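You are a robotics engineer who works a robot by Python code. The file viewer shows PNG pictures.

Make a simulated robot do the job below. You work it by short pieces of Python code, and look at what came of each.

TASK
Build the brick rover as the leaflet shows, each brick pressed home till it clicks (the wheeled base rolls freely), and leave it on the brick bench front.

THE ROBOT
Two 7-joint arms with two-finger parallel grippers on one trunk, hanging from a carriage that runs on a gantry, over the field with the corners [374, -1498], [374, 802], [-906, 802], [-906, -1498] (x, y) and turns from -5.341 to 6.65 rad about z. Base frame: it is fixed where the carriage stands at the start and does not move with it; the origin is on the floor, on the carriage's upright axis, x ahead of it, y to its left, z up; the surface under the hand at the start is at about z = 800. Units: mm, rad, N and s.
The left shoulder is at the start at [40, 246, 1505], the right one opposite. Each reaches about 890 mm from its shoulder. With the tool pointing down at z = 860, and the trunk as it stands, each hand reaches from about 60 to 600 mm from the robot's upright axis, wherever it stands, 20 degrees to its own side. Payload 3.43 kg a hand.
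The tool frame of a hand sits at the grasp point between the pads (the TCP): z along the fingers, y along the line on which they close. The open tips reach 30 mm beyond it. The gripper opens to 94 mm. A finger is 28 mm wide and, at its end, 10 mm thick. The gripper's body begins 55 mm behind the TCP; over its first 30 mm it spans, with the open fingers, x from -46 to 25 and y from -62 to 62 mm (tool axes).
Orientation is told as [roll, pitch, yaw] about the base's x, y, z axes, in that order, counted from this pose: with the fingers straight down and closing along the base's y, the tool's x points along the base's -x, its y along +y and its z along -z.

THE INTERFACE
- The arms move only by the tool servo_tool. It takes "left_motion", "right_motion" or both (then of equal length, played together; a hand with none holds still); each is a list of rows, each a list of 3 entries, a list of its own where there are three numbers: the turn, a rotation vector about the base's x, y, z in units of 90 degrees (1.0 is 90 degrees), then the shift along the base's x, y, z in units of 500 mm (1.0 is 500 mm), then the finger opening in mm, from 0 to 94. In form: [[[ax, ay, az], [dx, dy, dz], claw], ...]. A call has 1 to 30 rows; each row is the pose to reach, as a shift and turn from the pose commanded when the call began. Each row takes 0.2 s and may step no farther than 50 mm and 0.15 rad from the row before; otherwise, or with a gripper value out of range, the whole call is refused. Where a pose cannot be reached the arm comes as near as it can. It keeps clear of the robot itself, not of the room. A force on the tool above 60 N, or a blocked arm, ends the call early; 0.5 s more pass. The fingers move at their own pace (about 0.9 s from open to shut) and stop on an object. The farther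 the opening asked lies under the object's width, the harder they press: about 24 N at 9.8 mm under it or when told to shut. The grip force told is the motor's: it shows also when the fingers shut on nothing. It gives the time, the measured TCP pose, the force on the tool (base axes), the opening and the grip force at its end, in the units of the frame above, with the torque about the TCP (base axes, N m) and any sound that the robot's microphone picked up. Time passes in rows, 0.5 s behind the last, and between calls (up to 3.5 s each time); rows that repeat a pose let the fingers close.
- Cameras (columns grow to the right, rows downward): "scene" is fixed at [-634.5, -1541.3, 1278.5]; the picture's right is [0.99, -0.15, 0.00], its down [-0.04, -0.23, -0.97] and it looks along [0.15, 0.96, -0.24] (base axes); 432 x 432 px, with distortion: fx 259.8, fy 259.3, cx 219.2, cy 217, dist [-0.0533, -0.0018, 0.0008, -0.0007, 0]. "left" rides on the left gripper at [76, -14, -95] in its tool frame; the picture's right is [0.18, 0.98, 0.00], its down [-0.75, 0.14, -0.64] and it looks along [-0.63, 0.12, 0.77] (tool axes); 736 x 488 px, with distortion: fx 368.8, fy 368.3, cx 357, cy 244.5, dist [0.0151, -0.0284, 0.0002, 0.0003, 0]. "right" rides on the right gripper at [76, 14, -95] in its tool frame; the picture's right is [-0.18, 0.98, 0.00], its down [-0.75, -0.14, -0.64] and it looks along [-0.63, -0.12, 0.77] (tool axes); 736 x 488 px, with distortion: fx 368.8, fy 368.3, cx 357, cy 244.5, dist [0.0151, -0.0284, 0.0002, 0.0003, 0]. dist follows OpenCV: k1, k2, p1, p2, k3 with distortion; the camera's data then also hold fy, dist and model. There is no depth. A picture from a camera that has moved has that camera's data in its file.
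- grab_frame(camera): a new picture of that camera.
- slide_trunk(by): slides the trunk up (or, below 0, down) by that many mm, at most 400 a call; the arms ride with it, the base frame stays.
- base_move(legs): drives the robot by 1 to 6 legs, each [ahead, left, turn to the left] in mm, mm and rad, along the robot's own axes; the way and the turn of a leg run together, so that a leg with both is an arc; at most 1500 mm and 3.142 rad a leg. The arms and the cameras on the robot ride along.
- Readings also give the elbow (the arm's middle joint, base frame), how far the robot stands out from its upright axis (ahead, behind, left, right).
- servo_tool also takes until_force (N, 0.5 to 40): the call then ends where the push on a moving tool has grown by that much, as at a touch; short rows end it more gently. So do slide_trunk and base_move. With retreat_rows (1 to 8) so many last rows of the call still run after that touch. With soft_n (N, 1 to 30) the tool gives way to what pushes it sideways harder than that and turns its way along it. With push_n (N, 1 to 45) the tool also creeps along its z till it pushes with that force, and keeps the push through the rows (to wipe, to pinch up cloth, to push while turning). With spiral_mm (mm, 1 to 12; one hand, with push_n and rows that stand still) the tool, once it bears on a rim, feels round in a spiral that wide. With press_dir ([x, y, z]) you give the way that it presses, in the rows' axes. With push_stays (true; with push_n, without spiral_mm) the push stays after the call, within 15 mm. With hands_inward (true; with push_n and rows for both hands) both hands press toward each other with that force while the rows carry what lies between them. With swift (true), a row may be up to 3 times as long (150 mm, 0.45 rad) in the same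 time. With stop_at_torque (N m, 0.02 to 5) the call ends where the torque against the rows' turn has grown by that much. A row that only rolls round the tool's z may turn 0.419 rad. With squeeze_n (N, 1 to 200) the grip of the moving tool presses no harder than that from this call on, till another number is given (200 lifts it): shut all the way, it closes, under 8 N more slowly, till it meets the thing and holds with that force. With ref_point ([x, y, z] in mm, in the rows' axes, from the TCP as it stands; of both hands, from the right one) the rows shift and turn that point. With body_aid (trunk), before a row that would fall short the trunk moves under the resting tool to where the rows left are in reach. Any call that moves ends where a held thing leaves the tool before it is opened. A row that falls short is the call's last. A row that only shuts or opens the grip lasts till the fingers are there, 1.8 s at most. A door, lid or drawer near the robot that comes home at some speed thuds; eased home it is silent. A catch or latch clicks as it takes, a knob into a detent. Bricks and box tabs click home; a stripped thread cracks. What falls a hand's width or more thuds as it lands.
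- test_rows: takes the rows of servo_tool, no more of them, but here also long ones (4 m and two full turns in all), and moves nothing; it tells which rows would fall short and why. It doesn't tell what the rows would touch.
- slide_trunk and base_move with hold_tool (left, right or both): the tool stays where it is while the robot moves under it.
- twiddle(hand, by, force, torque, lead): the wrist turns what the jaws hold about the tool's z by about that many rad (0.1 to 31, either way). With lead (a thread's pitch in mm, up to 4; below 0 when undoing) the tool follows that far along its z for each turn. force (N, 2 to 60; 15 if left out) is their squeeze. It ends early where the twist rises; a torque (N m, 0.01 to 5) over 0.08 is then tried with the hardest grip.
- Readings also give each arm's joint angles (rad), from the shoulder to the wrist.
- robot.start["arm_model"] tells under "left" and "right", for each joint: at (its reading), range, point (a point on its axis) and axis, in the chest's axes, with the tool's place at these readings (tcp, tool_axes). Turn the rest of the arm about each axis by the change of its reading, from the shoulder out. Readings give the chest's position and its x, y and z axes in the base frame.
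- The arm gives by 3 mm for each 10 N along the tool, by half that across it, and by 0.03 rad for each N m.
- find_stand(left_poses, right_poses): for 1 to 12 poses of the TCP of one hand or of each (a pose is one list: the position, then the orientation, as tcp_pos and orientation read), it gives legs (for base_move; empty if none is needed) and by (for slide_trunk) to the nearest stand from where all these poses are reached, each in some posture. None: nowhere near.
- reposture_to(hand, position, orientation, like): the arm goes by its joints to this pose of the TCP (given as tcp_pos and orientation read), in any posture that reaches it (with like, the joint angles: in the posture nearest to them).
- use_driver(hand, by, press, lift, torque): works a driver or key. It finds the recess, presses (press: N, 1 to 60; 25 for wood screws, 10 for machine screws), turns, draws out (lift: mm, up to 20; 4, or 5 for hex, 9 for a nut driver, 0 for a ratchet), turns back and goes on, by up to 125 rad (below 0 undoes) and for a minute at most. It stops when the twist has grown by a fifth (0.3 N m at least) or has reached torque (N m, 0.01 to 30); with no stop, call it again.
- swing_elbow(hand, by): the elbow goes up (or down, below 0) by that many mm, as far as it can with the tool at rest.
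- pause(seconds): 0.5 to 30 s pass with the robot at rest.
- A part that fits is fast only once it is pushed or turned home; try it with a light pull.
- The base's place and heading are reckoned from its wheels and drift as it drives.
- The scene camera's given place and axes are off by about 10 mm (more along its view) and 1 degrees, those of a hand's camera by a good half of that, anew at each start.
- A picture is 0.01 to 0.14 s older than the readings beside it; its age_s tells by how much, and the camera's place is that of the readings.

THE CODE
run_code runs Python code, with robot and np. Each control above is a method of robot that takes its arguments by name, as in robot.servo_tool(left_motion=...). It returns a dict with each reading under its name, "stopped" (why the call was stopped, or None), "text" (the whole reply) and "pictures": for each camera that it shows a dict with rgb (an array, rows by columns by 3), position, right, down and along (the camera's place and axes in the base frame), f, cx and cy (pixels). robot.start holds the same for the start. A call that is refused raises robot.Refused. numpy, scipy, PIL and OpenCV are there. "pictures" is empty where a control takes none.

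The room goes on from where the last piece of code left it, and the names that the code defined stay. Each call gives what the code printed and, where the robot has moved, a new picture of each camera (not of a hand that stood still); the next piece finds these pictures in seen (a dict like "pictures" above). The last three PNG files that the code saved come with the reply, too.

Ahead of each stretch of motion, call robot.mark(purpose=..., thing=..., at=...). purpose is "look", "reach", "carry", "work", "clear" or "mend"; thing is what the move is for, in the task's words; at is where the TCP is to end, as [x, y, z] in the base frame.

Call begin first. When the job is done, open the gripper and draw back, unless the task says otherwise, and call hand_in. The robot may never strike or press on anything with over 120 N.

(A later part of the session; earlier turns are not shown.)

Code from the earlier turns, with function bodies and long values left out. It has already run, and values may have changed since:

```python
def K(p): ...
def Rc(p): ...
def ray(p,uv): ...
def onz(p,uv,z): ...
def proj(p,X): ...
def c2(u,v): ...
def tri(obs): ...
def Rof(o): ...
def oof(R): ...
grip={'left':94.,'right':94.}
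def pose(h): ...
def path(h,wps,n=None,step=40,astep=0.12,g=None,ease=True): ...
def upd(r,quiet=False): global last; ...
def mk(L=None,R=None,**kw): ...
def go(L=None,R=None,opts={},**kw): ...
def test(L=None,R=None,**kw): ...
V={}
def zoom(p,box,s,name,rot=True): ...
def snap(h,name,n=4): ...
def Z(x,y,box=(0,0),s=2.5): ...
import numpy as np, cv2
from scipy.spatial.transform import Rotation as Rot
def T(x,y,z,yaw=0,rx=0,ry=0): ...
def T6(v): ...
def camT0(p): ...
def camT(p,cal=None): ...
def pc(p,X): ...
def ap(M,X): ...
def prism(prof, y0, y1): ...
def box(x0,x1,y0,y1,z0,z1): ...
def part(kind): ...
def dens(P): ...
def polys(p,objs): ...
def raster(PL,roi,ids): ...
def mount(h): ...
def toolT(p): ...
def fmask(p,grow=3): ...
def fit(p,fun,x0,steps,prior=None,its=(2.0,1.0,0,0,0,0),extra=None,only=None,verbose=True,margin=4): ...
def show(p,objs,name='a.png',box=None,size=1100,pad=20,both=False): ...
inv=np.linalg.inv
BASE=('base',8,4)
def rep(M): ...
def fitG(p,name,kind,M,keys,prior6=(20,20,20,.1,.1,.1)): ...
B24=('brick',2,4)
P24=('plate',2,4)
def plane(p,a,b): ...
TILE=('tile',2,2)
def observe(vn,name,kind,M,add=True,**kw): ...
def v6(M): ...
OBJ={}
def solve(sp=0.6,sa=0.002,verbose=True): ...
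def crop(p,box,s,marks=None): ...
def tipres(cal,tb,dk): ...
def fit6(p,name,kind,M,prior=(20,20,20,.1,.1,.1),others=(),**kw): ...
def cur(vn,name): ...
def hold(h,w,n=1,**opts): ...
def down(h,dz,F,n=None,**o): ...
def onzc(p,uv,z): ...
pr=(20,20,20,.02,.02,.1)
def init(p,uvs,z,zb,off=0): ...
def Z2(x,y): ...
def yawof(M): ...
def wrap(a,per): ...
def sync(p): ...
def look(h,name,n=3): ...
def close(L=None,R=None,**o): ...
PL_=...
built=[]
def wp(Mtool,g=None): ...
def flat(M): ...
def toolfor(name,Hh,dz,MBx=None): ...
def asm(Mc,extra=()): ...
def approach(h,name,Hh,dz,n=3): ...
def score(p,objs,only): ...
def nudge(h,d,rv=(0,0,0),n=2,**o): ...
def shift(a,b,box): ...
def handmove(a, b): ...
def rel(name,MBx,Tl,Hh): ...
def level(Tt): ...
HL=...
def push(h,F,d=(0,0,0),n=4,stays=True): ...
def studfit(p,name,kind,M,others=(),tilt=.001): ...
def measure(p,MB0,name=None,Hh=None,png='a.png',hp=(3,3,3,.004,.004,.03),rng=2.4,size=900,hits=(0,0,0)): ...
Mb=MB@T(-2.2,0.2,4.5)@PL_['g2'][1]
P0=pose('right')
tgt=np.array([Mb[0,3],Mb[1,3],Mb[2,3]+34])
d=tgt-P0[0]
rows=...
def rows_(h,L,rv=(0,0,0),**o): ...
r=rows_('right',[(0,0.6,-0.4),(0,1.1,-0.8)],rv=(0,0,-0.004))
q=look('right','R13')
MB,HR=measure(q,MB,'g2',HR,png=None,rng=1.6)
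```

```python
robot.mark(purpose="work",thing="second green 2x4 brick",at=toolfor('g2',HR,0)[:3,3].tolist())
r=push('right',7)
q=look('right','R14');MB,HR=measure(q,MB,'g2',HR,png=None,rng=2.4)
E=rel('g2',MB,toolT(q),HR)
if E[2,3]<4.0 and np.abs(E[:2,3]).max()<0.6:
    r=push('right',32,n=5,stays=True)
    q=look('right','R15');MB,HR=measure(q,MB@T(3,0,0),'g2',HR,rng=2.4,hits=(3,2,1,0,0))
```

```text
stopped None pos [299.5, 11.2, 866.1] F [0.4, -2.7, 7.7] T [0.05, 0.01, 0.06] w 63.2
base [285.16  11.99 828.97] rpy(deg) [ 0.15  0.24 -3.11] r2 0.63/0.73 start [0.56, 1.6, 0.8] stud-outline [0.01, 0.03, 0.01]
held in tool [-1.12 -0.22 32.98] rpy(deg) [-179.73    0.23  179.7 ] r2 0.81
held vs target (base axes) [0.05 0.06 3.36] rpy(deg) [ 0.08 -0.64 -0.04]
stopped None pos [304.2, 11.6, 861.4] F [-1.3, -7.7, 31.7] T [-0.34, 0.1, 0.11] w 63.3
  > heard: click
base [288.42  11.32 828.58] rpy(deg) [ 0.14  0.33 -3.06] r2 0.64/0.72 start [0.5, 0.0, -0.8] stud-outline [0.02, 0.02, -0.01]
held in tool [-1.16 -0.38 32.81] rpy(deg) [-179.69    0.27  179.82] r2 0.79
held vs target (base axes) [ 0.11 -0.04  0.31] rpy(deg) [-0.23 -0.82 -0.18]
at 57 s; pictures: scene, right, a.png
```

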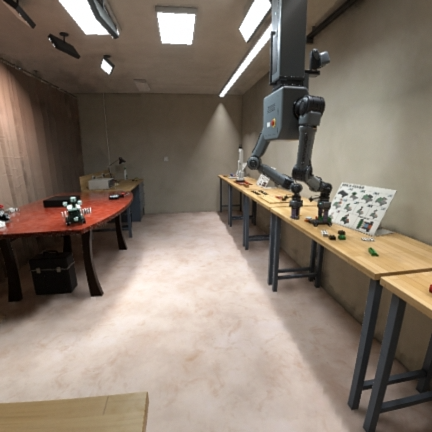

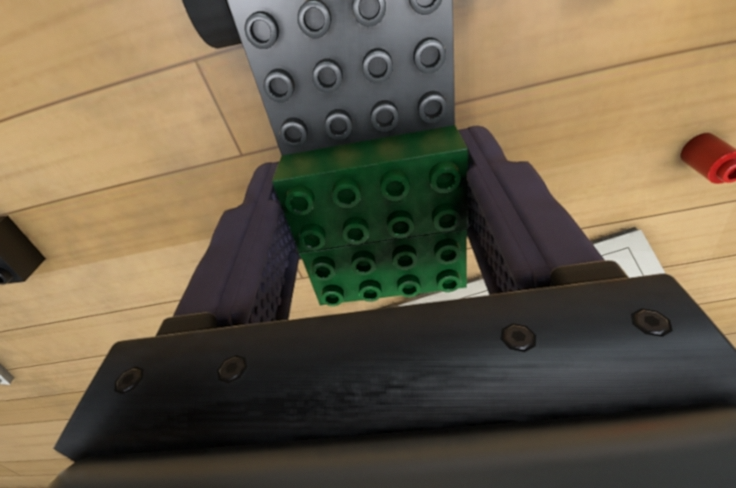

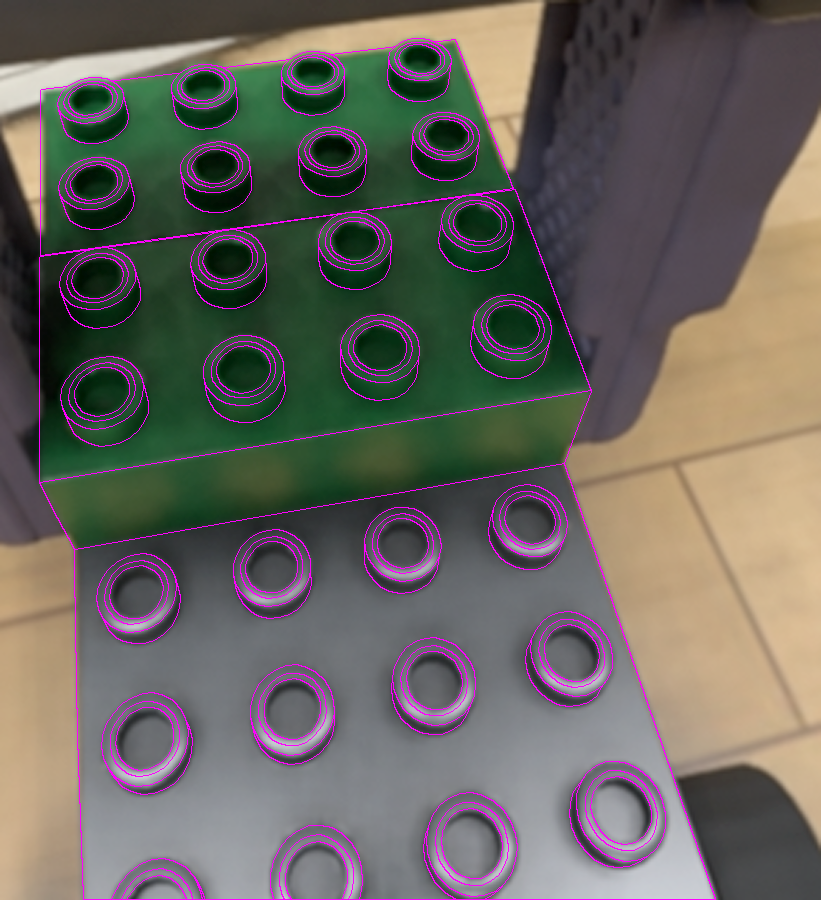

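```python
built.append('g2')
robot.mark(purpose="clear",thing="second green 2x4 brick",at=[298,11,900])
r=push('right',1.5,n=4,stays=False)
r=close(R=75)
q=look('right','R16');MB=measure(q,MB@T(-4.5,0,0),png=None)
MB=flat(MB);MB[2,3]=828.3
p=look('left','L19')
HL=inv(toolT(p))@studfit(p,'held',B24,toolT(p)@HL,tilt=.01);print(rep(HL))
wpM=OBJ['wplate']@T(0,0,0,np.pi);yw=yawof(wpM)-np.pi/2
P0=pose('left');Q0=pose('right')
Tt=toolfor('grey',HL,12,MB@T(-4,0,0))
Rw=[(Q0[0]+[0,0,40],Q0[1],75),((335,-150,905),(0,0,-0.15),60),((wpM[0,3]-3,wpM[1,3]+8,880),(0,0,yw),48),((wpM[0,3],wpM[1,3],852),(0,0,yw),48)]
Lw=[(P0[0]+[0,0,55],P0[1]),((215,130,902),(0,0,-0.6)),(Tt[:3,3]+[-5,12,16],wp(Tt)[1]),wp(Tt)]
a=mk(Lw,Rw,step=25)
print(min(np.linalg.norm((P0[0]+np.array(l_[1])*500)-(Q0[0]+np.array(r_[1])*500)) for l_,r_ in zip(a['left_motion'],a['right_motion'])),len(a['left_motion']),wp(Tt))
test(Lw,Rw,step=25)
```

```text
stopped None pos [299.4, 10.4, 861.5] F [0.9, 0.4, 0.1] T [-0.07, -0.02, 0.02] w 63.2
t 58.6 stopped None
  left [191.7, 198.3, 834.8] [0.002, 0.0, -1.169] F [0.2, 0.4, 1.2] T [0.02, -0.03, -0.02] w 30.6 24.3
  right [297.5, 11.7, 861.1] [-0.004, -0.002, -0.057] F [-1.0, -0.3, -0.6] T [0.03, 0.01, 0.0] w 75.4 0.0
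  > right joints allow a turn about the tool's z of: [0.175, -6.283]
base [284.32  13.3  828.99] rpy(deg) [-0.    0.12 -3.06] r2 0.63/0.71 start [0.53, 0.8, 1.6] stud-outline [-0.02, 0.0, 0.04]
[ 1.61  0.27 38.14] rpy(deg) [-179.87   -0.01   90.19]
216.13017960537894 21 (array([249.9,  14.9, 878.4]), array([ 0. , -0. , -0.1]))
every row is in reach
at 59 s; pictures: scene, right
```

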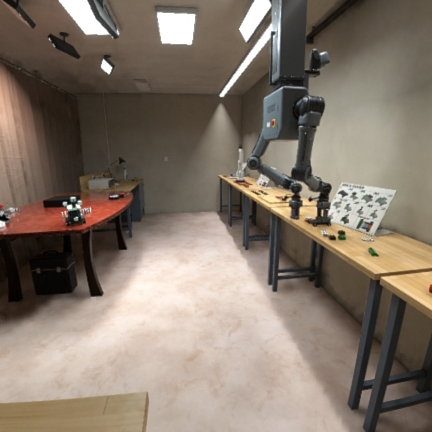

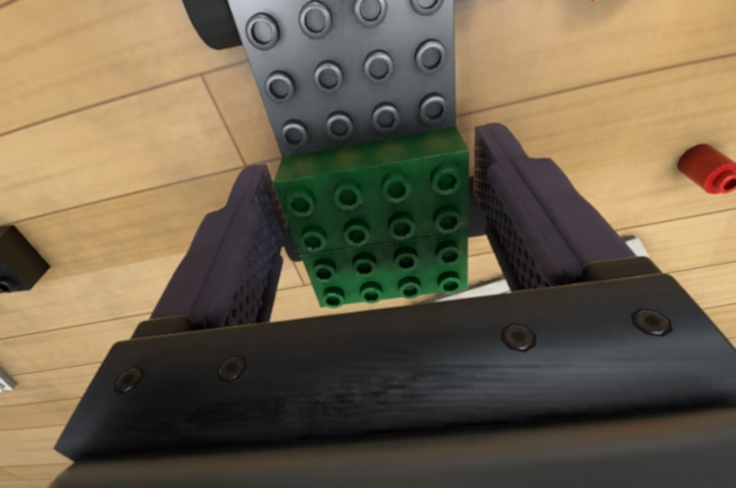

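```python
robot.mark(purpose="carry",thing="grey 2x4 brick",at=Tt[:3,3].tolist())
r=go(Lw,Rw,step=25)
if not r['stopped']:
    p=look('left','L20');q=look('right','R17')
    MB,HL=measure(p,MB,'grey',HL)
    Mw=observe('R17','wplate',P24,OBJ['wplate'],prior=pr,its=(3,2,1,0,0));Mw=studfit(q,'w',P24,Mw);print(rep(Mw));show(q,[('g',P24,inv(camT(q))@Mw)],'b.png',size=600)
```

```text
t 63.2 stopped None
  left [250.2, 14.6, 875.8] [-0.005, 0.002, -0.056] F [0.6, -1.2, -0.4] T [0.05, 0.02, -0.02] w 30.6 24.0
  right [399.6, -325.7, 850.7] [0.005, 0.006, -0.274] F [-0.4, -0.8, 0.5] T [0.04, 0.0, 0.03] w 48.2 0.1
  > left joints allow a turn about the tool's z of: [6.109, -1.047]
  > right joints allow a turn about the tool's z of: [1.047, -5.76]
base [284.74  14.36 829.27] rpy(deg) [ 0.17 -0.24 -3.07] r2 0.63/0.73 start [0.49, 0.8, 0.8] stud-outline [0.08, 0.06, -0.07]
held in tool [ 1.41  0.26 38.06] rpy(deg) [179.69   0.07  90.22] r2 0.61
held vs target (base axes) [-3.69  0.35 10.31] rpy(deg) [-0.32  0.12 -0.26]
fit [ 0.708 -1.773  0.189 -0.003 -0.001  0.002] sd [0.013 0.01  0.098 0.002 0.002 0.001] last [ 0.   -0.   -0.04 -0.    0.   -0.  ] rms 7.0 r2 0.76
   R17 wplate [ 399.03 -325.62  796.37] rpy(deg) [  -0.18   -0.04 -105.79]
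[ 398.92 -325.56  796.69] rpy(deg) [  -0.21   -0.03 -105.71]
at 63 s; pictures: scene, right, left, a.png, b.png
```

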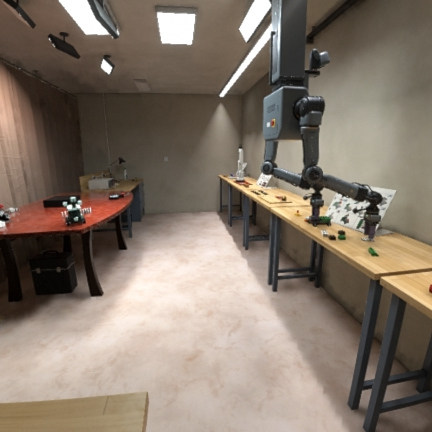

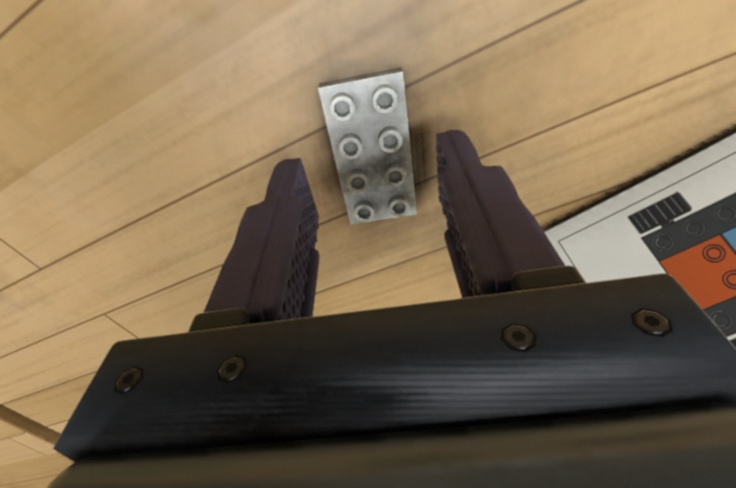

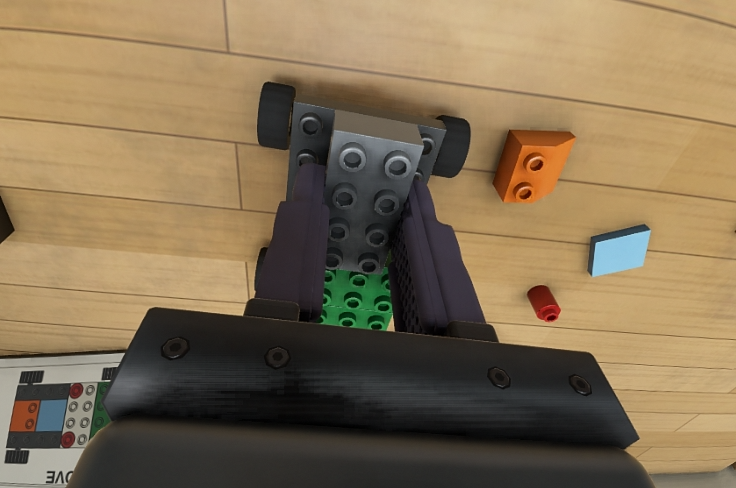

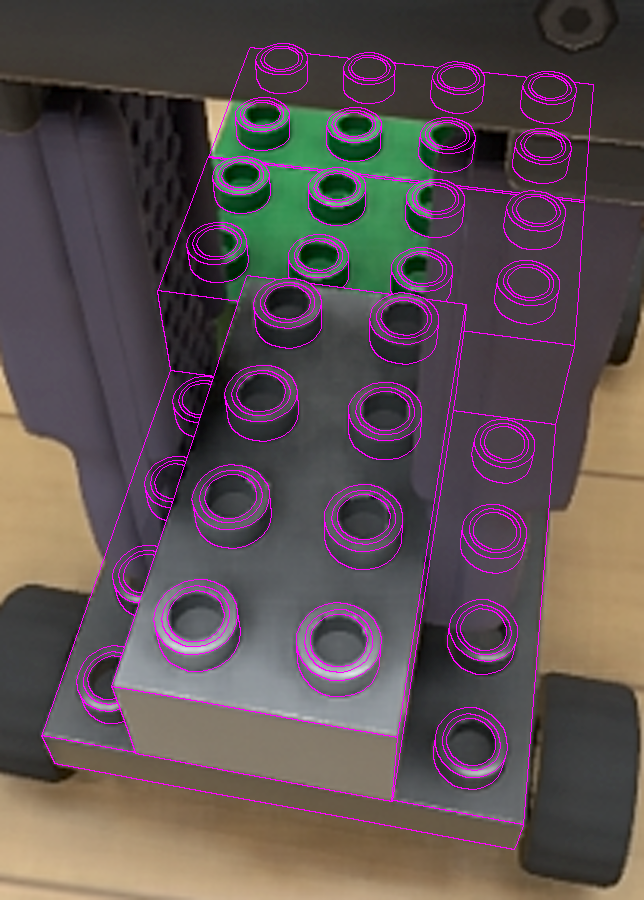

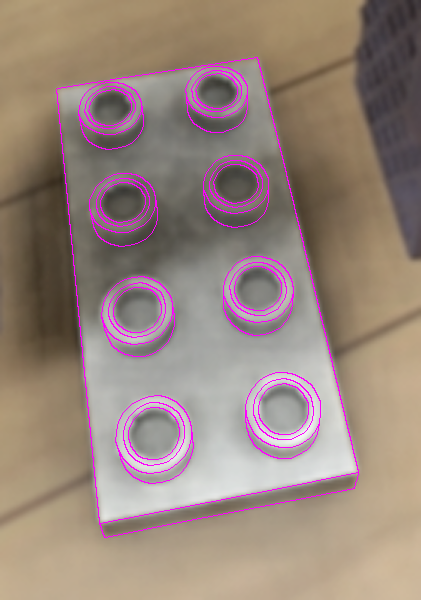

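```python
Tt=toolfor('grey',HL,5.6,MB@T(0.3,0,0))
n=5
a=dict(left_motion=path('left',[wp(Tt)],n=n),right_motion=path('right',[((Mw[0,3],Mw[1,3],Mw[2,3]+33.5),(0,0,yawof(Mw)+np.pi/2),41)],n=n))
r=upd(robot.servo_tool(**a));grip['right']=41
robot.mark(purpose="reach",thing="white 2x4 plate",at=[Mw[0,3],Mw[1,3],Mw[2,3]+31])
r=nudge('right',(0,0,-6),n=6,until_force=2.5)
q=look('right','R18');Mw2=studfit(q,'w',P24,Mw);print(rep(inv(toolT(q))@Mw2),fit.r2)
p=look('left','L21');MB,HL=measure(p,MB,'grey',HL,png=None)
```

```text
t 64.6 stopped None
  left [254.5, 14.8, 873.9] [-0.002, -0.001, -0.049] F [-0.4, -0.5, -0.5] T [-0.01, -0.02, 0.01] w 30.6 24.1
  right [399.1, -325.3, 831.0] [0.004, -0.003, -0.274] F [0.1, -0.1, -0.4] T [-0.02, 0.04, -0.02] w 41.9 0.1
  > left joints allow a turn about the tool's z of: [6.109, -1.047]
  > right joints allow a turn about the tool's z of: [1.047, -5.76]
stopped stopped in row 3 (right hand): the force on the tool changed by as much as was asked; the commanded pose now lies on the row's line, as far along as the tool got pos [399.1, -324.0, 829.9] F [-0.3, 0.1, -0.5] T [0.02, 0.04, 0.01] w 41.9
[-0.04 -0.8  30.72] rpy(deg) [179.61   0.23 -90.03] 0.4908116421200416
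base [283.54  13.14 828.95] rpy(deg) [ 0.16 -0.1  -3.06] r2 0.64/0.73 start [0.53, -1.6, -1.6] stud-outline [-0.0, 0.02, -0.04]
held in tool [ 1.18  0.29 38.34] rpy(deg) [179.57  -0.03  90.26] r2 0.61
held vs target (base axes) [0.29 0.15 6.45] rpy(deg) [-0.22 -0.48  0.02]
at 66 s; pictures: scene, right, left
```

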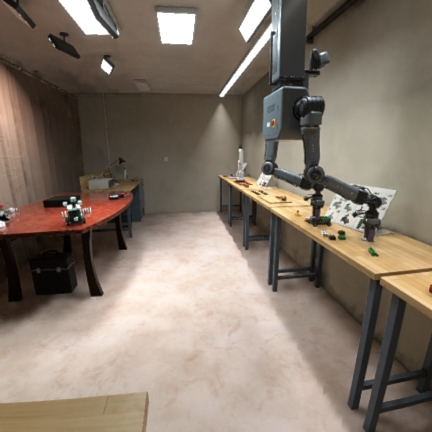

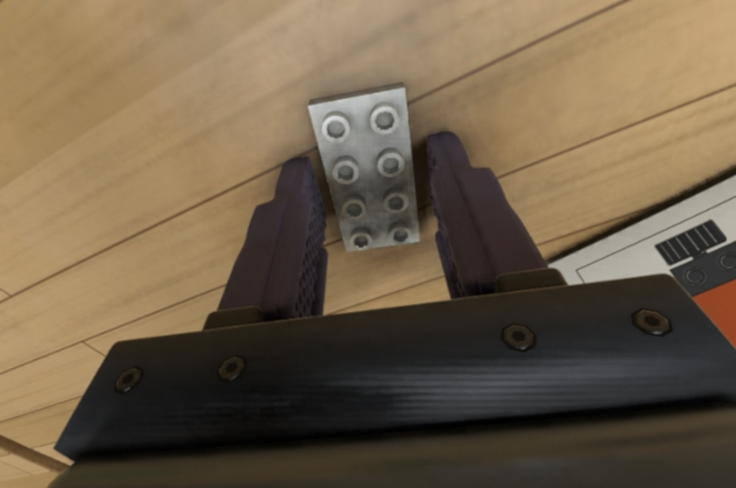

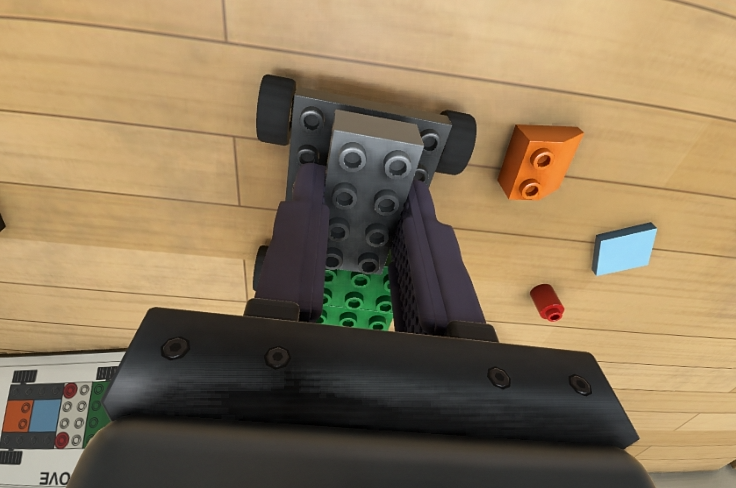

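```python
r=upd(robot.servo_tool(right_motion=[[[0,0,0],[0,0,0.9/500],41],[[0,0,0],[0,0,0.9/500],10]]));grip['right']=10
q=look('right','R19');Mw2=fit6(q,'w',P24,T(399,-325,799,yawof(Mw)),prior=pr,its=(3,2,1,0,0),verbose=False);Mw2=studfit(q,'w',P24,Mw2,tilt=.005)
HR=inv(toolT(q))@Mw2@T(0,0,0,np.pi);print(rep(HR),fit.r2);show(q,[('g',P24,inv(camT(q))@Mw2)],'b.png',size=600)
def seat(h,name,Hh,F=32,tag=[100]):
    global MB
    robot.mark(purpose="work",thing=THING[name],at=toolfor(name,Hh,0)[:3,3].tolist())
    r=push(h,7)
    tag[0]+=1;p=look(h,'S%d'%tag[0]);MB,Hh=measure(p,MB,name,Hh,png=None,rng=2.4)
    E=rel(name,MB,toolT(p),Hh)
    if E[2,3]<4.0 and np.abs(E[:2,3]).max()<0.6:
        r=push(h,F,n=5,stays=True)
        tag[0]+=1;p=look(h,'S%d'%tag[0]);MB,Hh=measure(p,MB@T(F*0.11,0,0),name,Hh,rng=2.4,hits=(2,1,0,0))
    else: print('NOT ENTERED')
    return Hh
THING=dict(grey='grey 2x4 brick',wplate='white 2x4 plate',tile='blue 2x2 tile',orange='orange 2x2 slope',gslope='green 2x4 slope',bk1='first black 2x2 brick',bk2='second black 2x2 brick',white='white 2x4 brick',red1='first red round brick',red2='second red round brick')
HL=seat('left','grey',HL)
```

```text
t 66.6 stopped None
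  left [254.4, 15.0, 873.9] [-0.002, -0.001, -0.049] F [0.5, 0.6, 0.4] T [-0.04, -0.04, 0.0] w 30.6 24.0
  right [398.4, -323.6, 830.9] [0.004, -0.005, -0.274] F [-0.2, 0.5, -0.3] T [0.03, 0.01, -0.02] w 30.8 23.7
  > right joints allow a turn about the tool's z of: [1.047, -5.76]
[-3.02 -0.36 33.67] rpy(deg) [178.8   -0.14  89.2 ] 0.46633812331378366
stopped None pos [256.1, 15.3, 870.8] F [-0.7, 0.5, 8.0] T [0.04, 0.07, 0.0] w 30.6
base [286.84  11.78 827.57] rpy(deg) [-0.19 -0.21 -2.99] r2 0.58/0.71 start [0.47, 1.6, -1.6] stud-outline [0.25, 0.06, -0.18]
held in tool [ 1.29  0.3  38.2 ] rpy(deg) [179.57   0.09  90.2 ] r2 0.61
held vs target (base axes) [0.27 0.02 3.29] rpy(deg) [ 0.22 -0.49  0.  ]
stopped None pos [259.9, 14.5, 866.0] F [0.0, 3.3, 32.0] T [0.19, 0.13, -0.1] w 30.6
  > heard: click
base [288.5   13.96 827.65] rpy(deg) [ 0.2  -0.04 -2.73] r2 0.61/0.69 start [0.5, -1.6, 2.4] stud-outline [-0.01, 0.01, -0.01]
held in tool [ 1.13  0.37 38.32] rpy(deg) [179.77   0.05  90.14] r2 0.64
held vs target (base axes) [ 0.44  0.03 -0.14] rpy(deg) [-0.18 -0.59 -0.12]
at 69 s; pictures: scene, right, left, b.png, a.png
```

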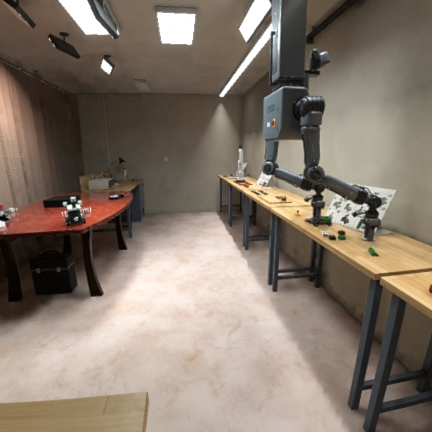

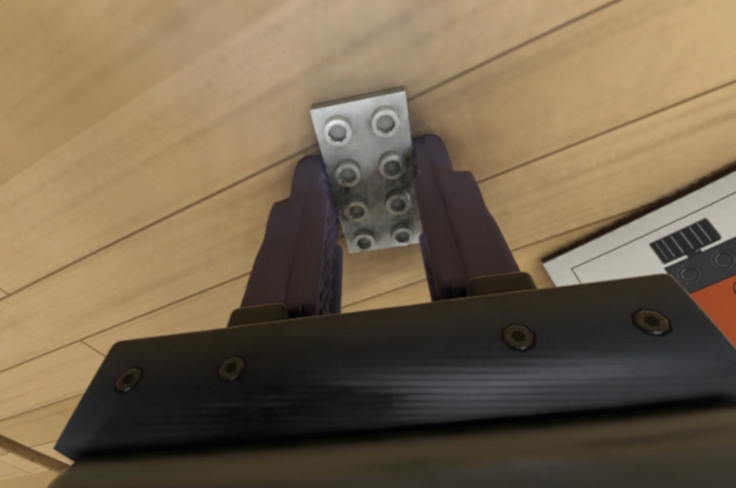

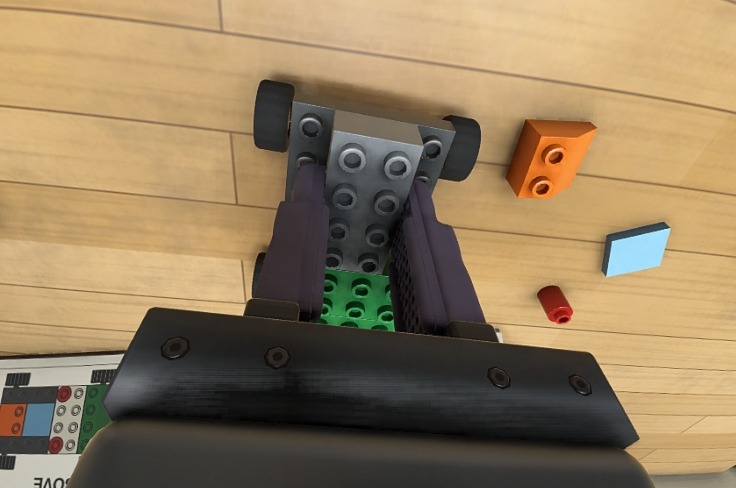

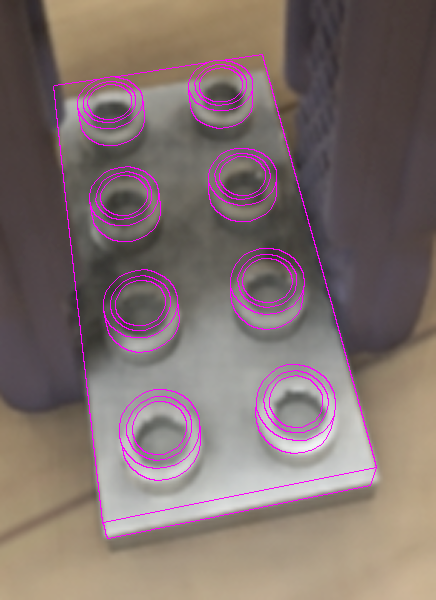

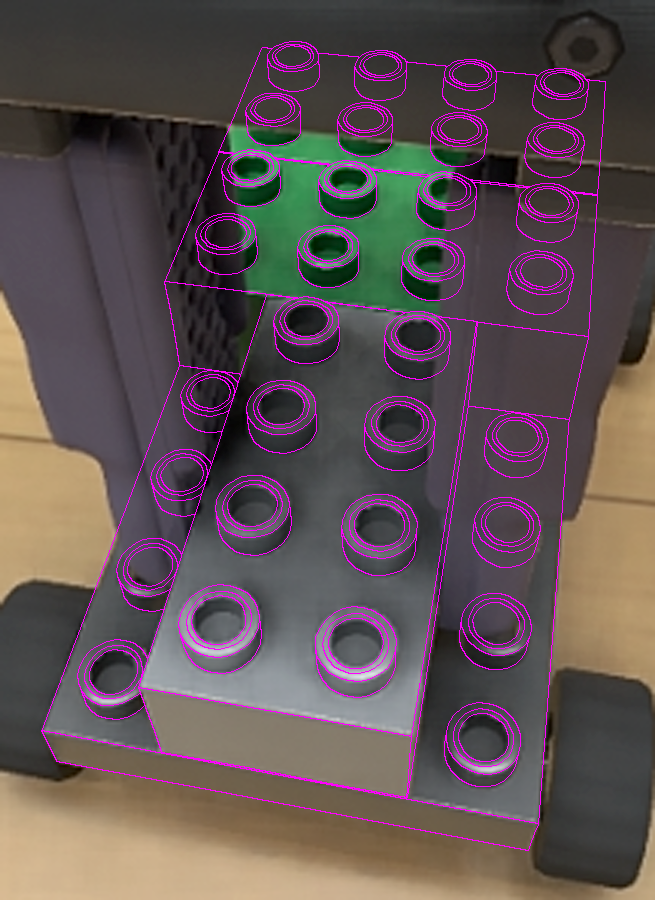

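```python
def findpart(p,kind,M,rng=3.2,dzs=(0,),tilt=.004,studs=True,step=0.8):
    C=inv(camT(p));g=np.arange(-rng,rng+.01,step);sc=[]
    for dz in dzs:
        for dx in g:
            for dy in g: sc.append((score(p,[('o',kind,C@M@T(dx,dy,dz))],['o']),dx,dy,dz))
    sc.sort(reverse=True);s,dx,dy,dz=sc[0]
    M1=fit6(p,'o',kind,M@T(dx,dy,dz),prior=(5,5,5,tilt,tilt,.05 if kind[0]!='round' else 1e-4),its=(0,0,0),verbose=False);r2=fit.r2;M2=M1
    if studs and kind[0] not in('tile','round'): M2=studfit(p,'o',kind,M1,tilt=tilt)
    print('found',rep(M2),'start',np.round(sc[0],2).tolist(),'r2 %.2f/%.2f'%(r2,fit.r2),'stud-outline',np.round(M2[:3,3]-M1[:3,3],2).tolist())
    return M2
q=V['R19'];Tl=toolT(q)
Mw2=findpart(q,P24,Tl@T(0,-0.3,31.5,np.pi/2,np.pi));HR=inv(Tl)@Mw2;print(rep(HR));show(q,[('g',P24,inv(camT(q))@Mw2)],'b.png',size=600)
Mw3=findpart(V['R18'],P24,toolT(V['R18'])@T(0,-0.3,30.5,np.pi/2,np.pi));print(rep(inv(toolT(V['R18']))@Mw3))
def release(h,name,w,dx=-4.5):
    global MB
    built.append(name)
    robot.mark(purpose="clear",thing=THING[name],at=(pose(h)[0]+[0,0,40]).tolist())
    r=push(h,1.5,n=4,stays=False)
    r=close(**{'L' if h=='left' else 'R':w})
    p=look(h,'rel_'+name);MB=measure(p,MB@T(dx,0,0),png=None);MB=flat(MB);MB[2,3]=828.3
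release('left','grey',42)
```

```text
found [ 398.66 -324.69  796.77] rpy(deg) [-0.04 -0.18 75.12] start [0.36, -0.0, -0.0, 0.0] r2 0.71/0.72 stud-outline [-0.11, 0.08, 0.29]
[-1.17 -0.29 34.23] rpy(deg) [-179.85   -0.03   89.18]
found [ 396.81 -325.66  795.83] rpy(deg) [ 0.2  -0.18 74.15] start [0.36, -0.0, 1.6, 0.0] r2 0.74/0.74 stud-outline [-0.19, 0.06, 0.38]
[ 0.55 -0.85 33.27] rpy(deg) [-179.61   -0.03   90.1 ]
stopped None pos [253.9, 14.9, 866.8] F [0.6, 0.4, 2.9] T [-0.09, -0.12, -0.06] w 30.6
t 70.7 stopped None
  left [253.7, 15.4, 865.9] [-0.001, -0.002, -0.048] F [0.1, 1.3, 0.2] T [0.03, 0.0, 0.02] w 41.7 0.0
  right [399.0, -324.7, 830.5] [0.004, -0.005, -0.274] F [0.1, -0.1, 0.2] T [-0.02, -0.03, 0.02] w 31.0 24.0
  > left joints allow a turn about the tool's z of: [6.109, -1.047]
base [283.67  11.18 828.82] rpy(deg) [-0.12  0.01 -2.83] r2 0.60/0.70 start [0.41, 0.8, -2.4] stud-outline [-0.14, -0.0, 0.18]
at 71 s; pictures: scene, left, b.png
```

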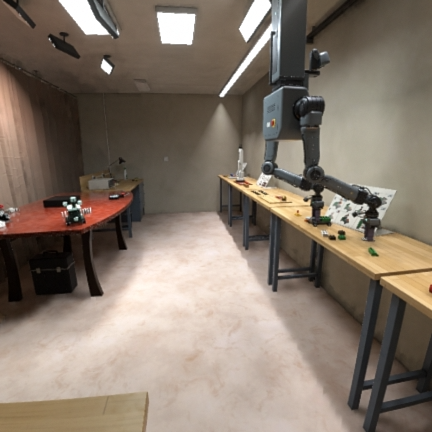

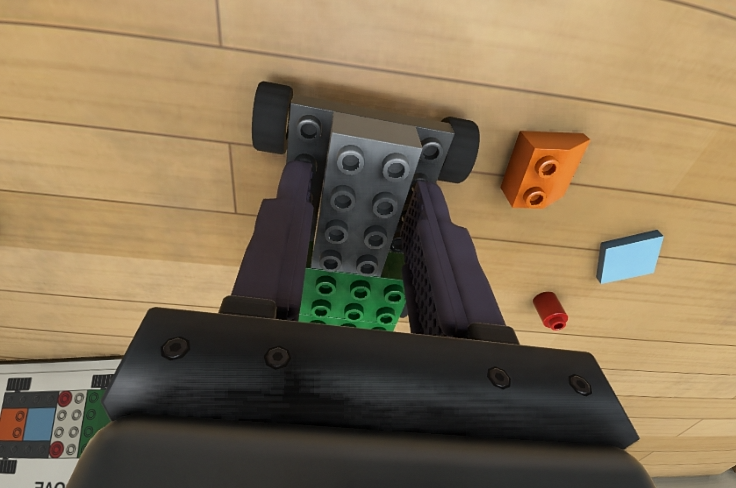

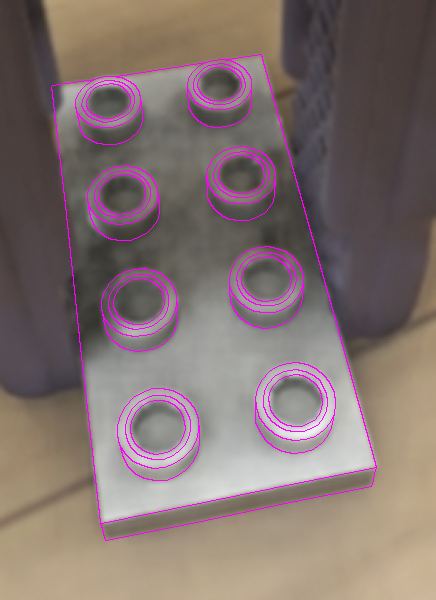

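```python
MB=T(283.8,12.4,828.3,np.radians(-2.85))
tl=OBJ['tile'];yt=yawof(tl)-np.pi/2
q=look('right','R20')
P0=pose('left');Q0=pose('right')
Tt=toolfor('wplate',HR,12)
Lw=[(P0[0]+[0,0,36],P0[1],42),((275,120,900),(0,0,-0.65),46),((tl[0,3],tl[1,3]-3,875),(0,0,yt),48),((tl[0,3],tl[1,3],853),(0,0,yt),48)]
Rw=[(Q0[0]+[-3,0,45],Q0[1]),((330,-180,905),(0,0,-0.15)),(Tt[:3,3]+[3,-20,14],wp(Tt)[1]),wp(Tt)]
def sep(Lw,Rw,**k):
    a=mk(Lw,Rw,**k);P0=pose('left');Q0=pose('right')
    s=min(np.linalg.norm((P0[0]+np.array(l_[1])*500)-(Q0[0]+np.array(r_[1])*500)) for l_,r_ in zip(a['left_motion'],a['right_motion']))
    t=robot.test_rows(**a)['text'];print('gap',round(s),'rows',len(a['left_motion']),t);return s>170 and t.startswith('every row')
if sep(Lw,Rw,step=28):
    robot.mark(purpose="carry",thing=THING['wplate'],at=Tt[:3,3].tolist())
    r=go(Lw,Rw,step=28)
    if not r['stopped']:
        p=look('left','L22');q=look('right','R21')
        MB,HR=measure(q,MB,'wplate',HR)
        Mt=findpart(p,TILE,tl);print(rep(inv(toolT(p))@Mt));show(p,[('g',TILE,inv(camT(p))@Mt)],'b.png',size=600)
```

```text
gap 184 rows 20 every row is in reach
t 75.2 stopped None
  left [299.4, 190.1, 852.5] [-0.003, 0.003, -1.119] F [-0.8, -0.4, 0.2] T [-0.01, -0.03, 0.03] w 47.7 0.0
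  right [250.2, 14.8, 893.8] [0.0, -0.003, -0.064] F [0.3, 0.3, -0.2] T [0.0, -0.03, 0.02] w 31.0 24.0
  > left joints allow a turn about the tool's z of: [4.712, -1.92]
  > right joints allow a turn about the tool's z of: [0.873, -6.283]
base [284.98  12.78 828.41] rpy(deg) [ 0.08  0.37 -2.82] r2 0.76/0.86 start [0.72, 1.6, 0.8] stud-outline [-0.06, -0.03, 0.05]
held in tool [-1.32 -0.27 34.46] rpy(deg) [179.87   0.15  89.3 ] r2 0.61
held vs target (base axes) [-1.55 -0.06 12.3 ] rpy(deg) [ 0.05 -0.78 -0.17]
found [297.9  186.55 795.71] rpy(deg) [ 0.03 -0.21 25.94] start [0.71, 0.8, -1.6, 0.0] r2 0.86/0.86 stud-outline [0.0, 0.0, 0.0]
[-1.85 -2.47 57.13] rpy(deg) [179.92   0.2   89.9 ]
at 75 s; pictures: scene, right, left, a.png, b.png
```

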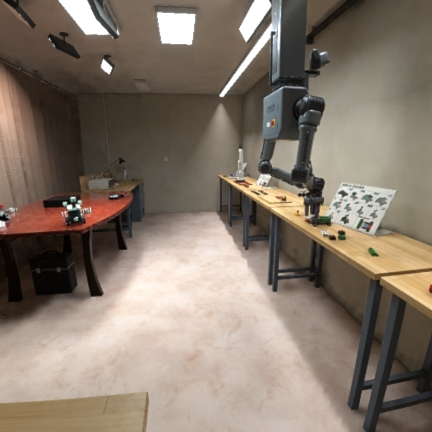

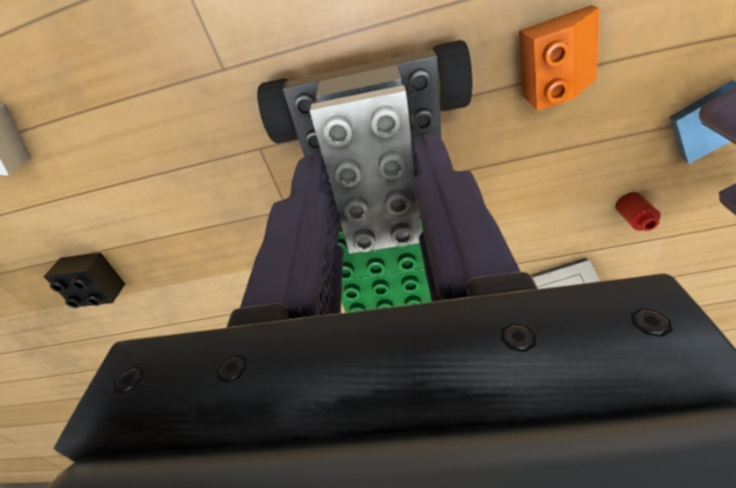

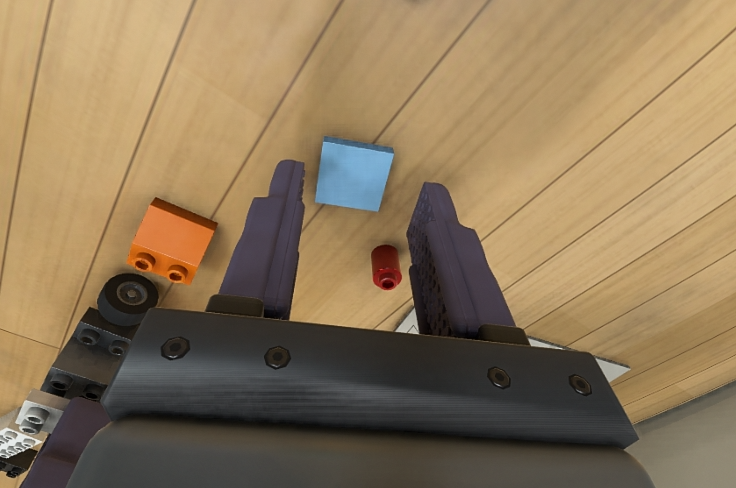

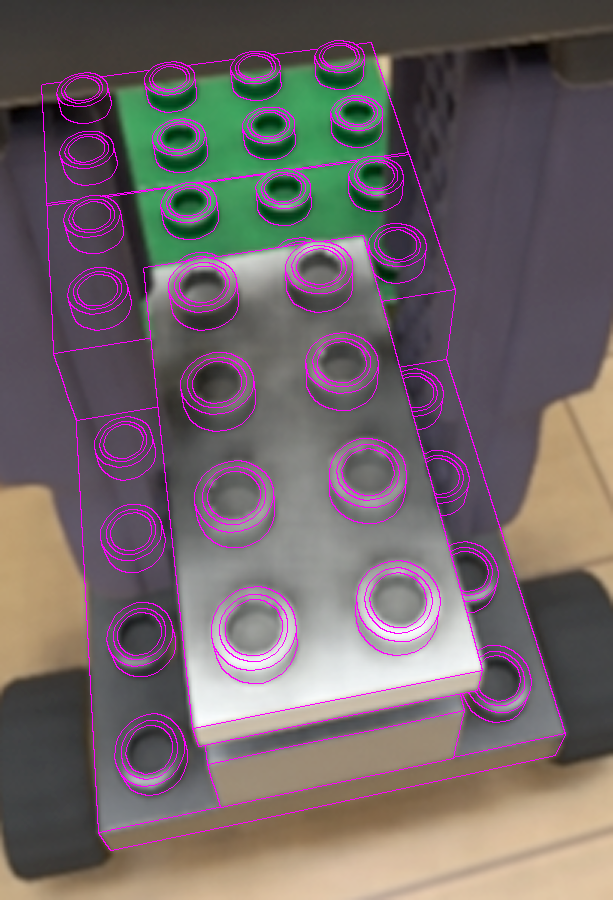

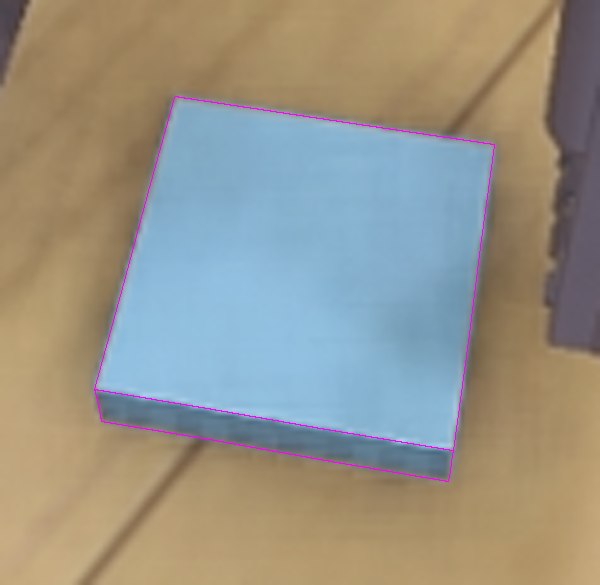

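```python
def aim(h,name,Hh,p,dz,dx=0,dy=0,k=0.3):
    Tl=toolT(p);Mh=Tl@Hh;Mt_=MB@T(dx,dy,dz)@PL_[name][1]
    rv=Rot.from_matrix(Mt_[:3,:3]@Mh[:3,:3].T).as_rotvec()*[k,k,1]
    N=np.eye(4);N[:3,:3]=Rot.from_rotvec(rv).as_matrix()@Mh[:3,:3];N[:3,3]=Mt_[:3,3]
    return wp(N@inv(Hh))
n=5
a=dict(right_motion=path('right',[aim('right','wplate',HR,q,5.6,dx=-0.2)],n=n),left_motion=path('left',[((Mt[0,3],Mt[1,3],Mt[2,3]+37),(0,0,yawof(Mt)-np.pi/2),41)],n=n))
r=upd(robot.servo_tool(**a));grip['left']=41
robot.mark(purpose="reach",thing=THING['tile'],at=[Mt[0,3],Mt[1,3],830])
r=nudge('left',(0,0,-7),n=7,until_force=3)
p=look('left','L23');Mt2=findpart(p,TILE,Mt);print(rep(inv(toolT(p))@Mt2))
q=look('right','R22');MB,HR=measure(q,MB,'wplate',HR,png=None)
```

```text
t 76.6 stopped None
  left [298.0, 187.5, 832.8] [0.003, -0.001, -1.119] F [-0.7, 0.6, -0.8] T [-0.03, -0.01, 0.02] w 40.5 0.0
  right [251.7, 14.0, 886.9] [0.0, 0.007, -0.064] F [0.7, -1.0, 0.4] T [0.0, -0.03, 0.0] w 31.0 24.1
  > left joints allow a turn about the tool's z of: [4.538, -1.745]
  > right joints allow a turn about the tool's z of: [0.873, -6.283]
stopped stopped in row 5 (left hand): the force on the tool changed by as much as was asked; the commanded pose now lies on the row's line, as far along as the tool got pos [297.5, 185.5, 829.6] F [0.3, 0.4, 0.0] T [0.03, -0.02, 0.01] w 40.5
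found [297.34 186.16 796.86] rpy(deg) [-0.18  0.35 25.58] start [0.53, -0.8, -0.8, 0.0] r2 0.78/0.78 stud-outline [0.0, 0.0, 0.0]
[ 1.11  0.51 33.84] rpy(deg) [179.92  -0.61  90.37]
base [284.74  12.19 828.55] rpy(deg) [-0.15  0.37 -2.86] r2 0.78/0.85 start [0.76, 0.0, -0.8] stud-outline [0.04, -0.02, -0.03]
held in tool [-1.46 -0.28 34.68] rpy(deg) [179.77   0.13  89.23] r2 0.64
held vs target (base axes) [-0.43 -0.45  5.46] rpy(deg) [ 0.27 -0.29 -0.04]
at 78 s; pictures: scene, right, left
```

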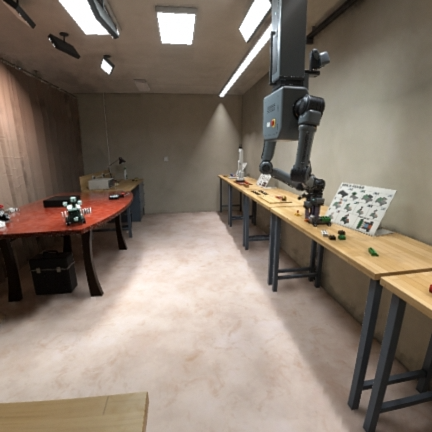

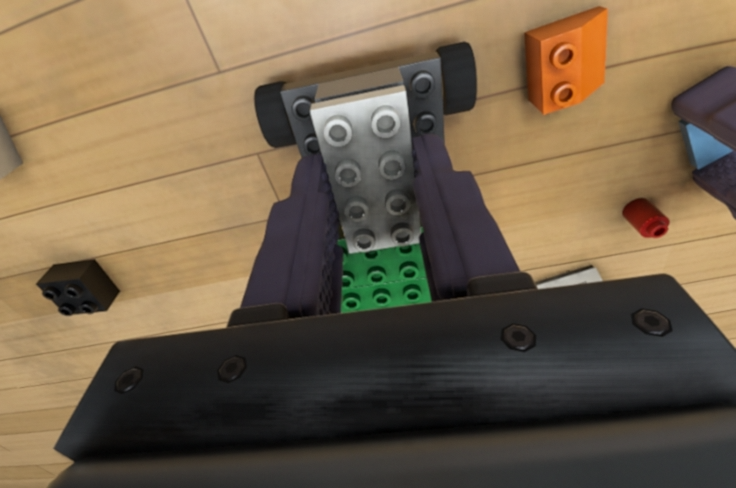

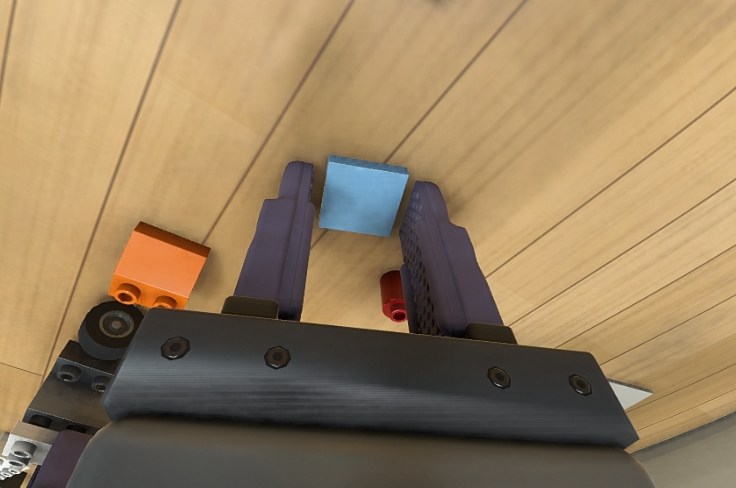

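```python
r=upd(robot.servo_tool(left_motion=[[[0,0,0],[0,0,0.9/500],41],[[0,0,0],[0,0,0.9/500],10]]));grip['left']=10
p=look('left','L24');Mt2=findpart(p,TILE,Mt2,rng=2.4);HL=inv(toolT(p))@Mt2@T(0,0,0,-np.pi/2);print(rep(HL));show(p,[('g',TILE,inv(camT(p))@Mt2)],'b.png',size=600)
def seat(h,name,Hh,F=32,d=(0,0,0),tag=[200],hp=(3,3,3,.004,.004,.03)):
    global MB
    robot.mark(purpose="work",thing=THING[name],at=toolfor(name,Hh,0)[:3,3].tolist())
    r=push(h,7 if PL_[name][0][1]*PL_[name][0][2]>4 else 5,d)
    tag[0]+=1;p=look(h,'S%d'%tag[0]);MB,Hh=measure(p,MB,name,Hh,png='a.png',rng=2.4,hp=hp)
    E=rel(name,MB,toolT(p),Hh)
    if 'click' in r['text'] or (E[2,3]<4.0 and np.abs(E[:2,3]).max()<0.6):
        r=push(h,F,n=5,stays=True)
        tag[0]+=1;p=look(h,'S%d'%tag[0]);MB,Hh=measure(p,MB@T(F*0.11,0,0),name,Hh,rng=2.4,hits=(2,1,0,0),hp=hp)
    else: print('NOT ENTERED')
    return Hh
HR=seat('right','wplate',HR,d=(0.6,0.4,0))
```

```text
t 78.9 stopped None
  left [296.6, 185.6, 830.2] [0.003, -0.001, -1.119] F [0.3, 0.0, 0.2] T [0.01, 0.02, 0.01] w 31.0 24.1
  right [251.7, 14.2, 887.1] [0.0, 0.007, -0.064] F [0.3, 0.4, -0.1] T [0.01, -0.03, 0.02] w 31.0 23.9
  > left joints allow a turn about the tool's z of: [4.538, -1.745]
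found [296.9  185.41 794.94] rpy(deg) [-0.35  0.26 25.85] start [0.49, -0.8, 0.8, 0.0] r2 0.64/0.64 stud-outline [0.0, 0.0, 0.0]
[-0.29  0.36 34.89] rpy(deg) [ 179.46    0.39 -179.93]
stopped None pos [252.1, 13.1, 884.1] F [0.0, -1.9, 8.2] T [-0.08, -0.04, 0.1] w 31.0
base [286.49  12.8  827.49] rpy(deg) [-0.23  0.48 -2.92] r2 0.78/0.84 start [0.7, 1.6, 0.8] stud-outline [0.01, 0.01, -0.03]
held in tool [-1.39 -0.29 34.52] rpy(deg) [179.79   0.16  89.32] r2 0.65
held vs target (base axes) [ 0.06 -0.03  3.34] rpy(deg) [ 0.4  -0.49  0.02]
stopped None pos [256.1, 13.7, 880.1] F [-0.2, -7.1, 30.1] T [-0.32, 0.05, 0.17] w 31.1
  > heard: click
base [288.36  12.02 827.63] rpy(deg) [-0.16  0.17 -2.91] r2 0.78/0.81 start [0.74, -1.6, -0.8] stud-outline [0.12, -0.04, -0.14]
held in tool [-1.16 -0.35 32.66] rpy(deg) [179.75   0.36  89.5 ] r2 0.67
held vs target (base axes) [-0.32  0.06  0.78] rpy(deg) [ 0.27 -0.34 -0.05]
at 81 s; pictures: scene, right, left, b.png, a.png
```

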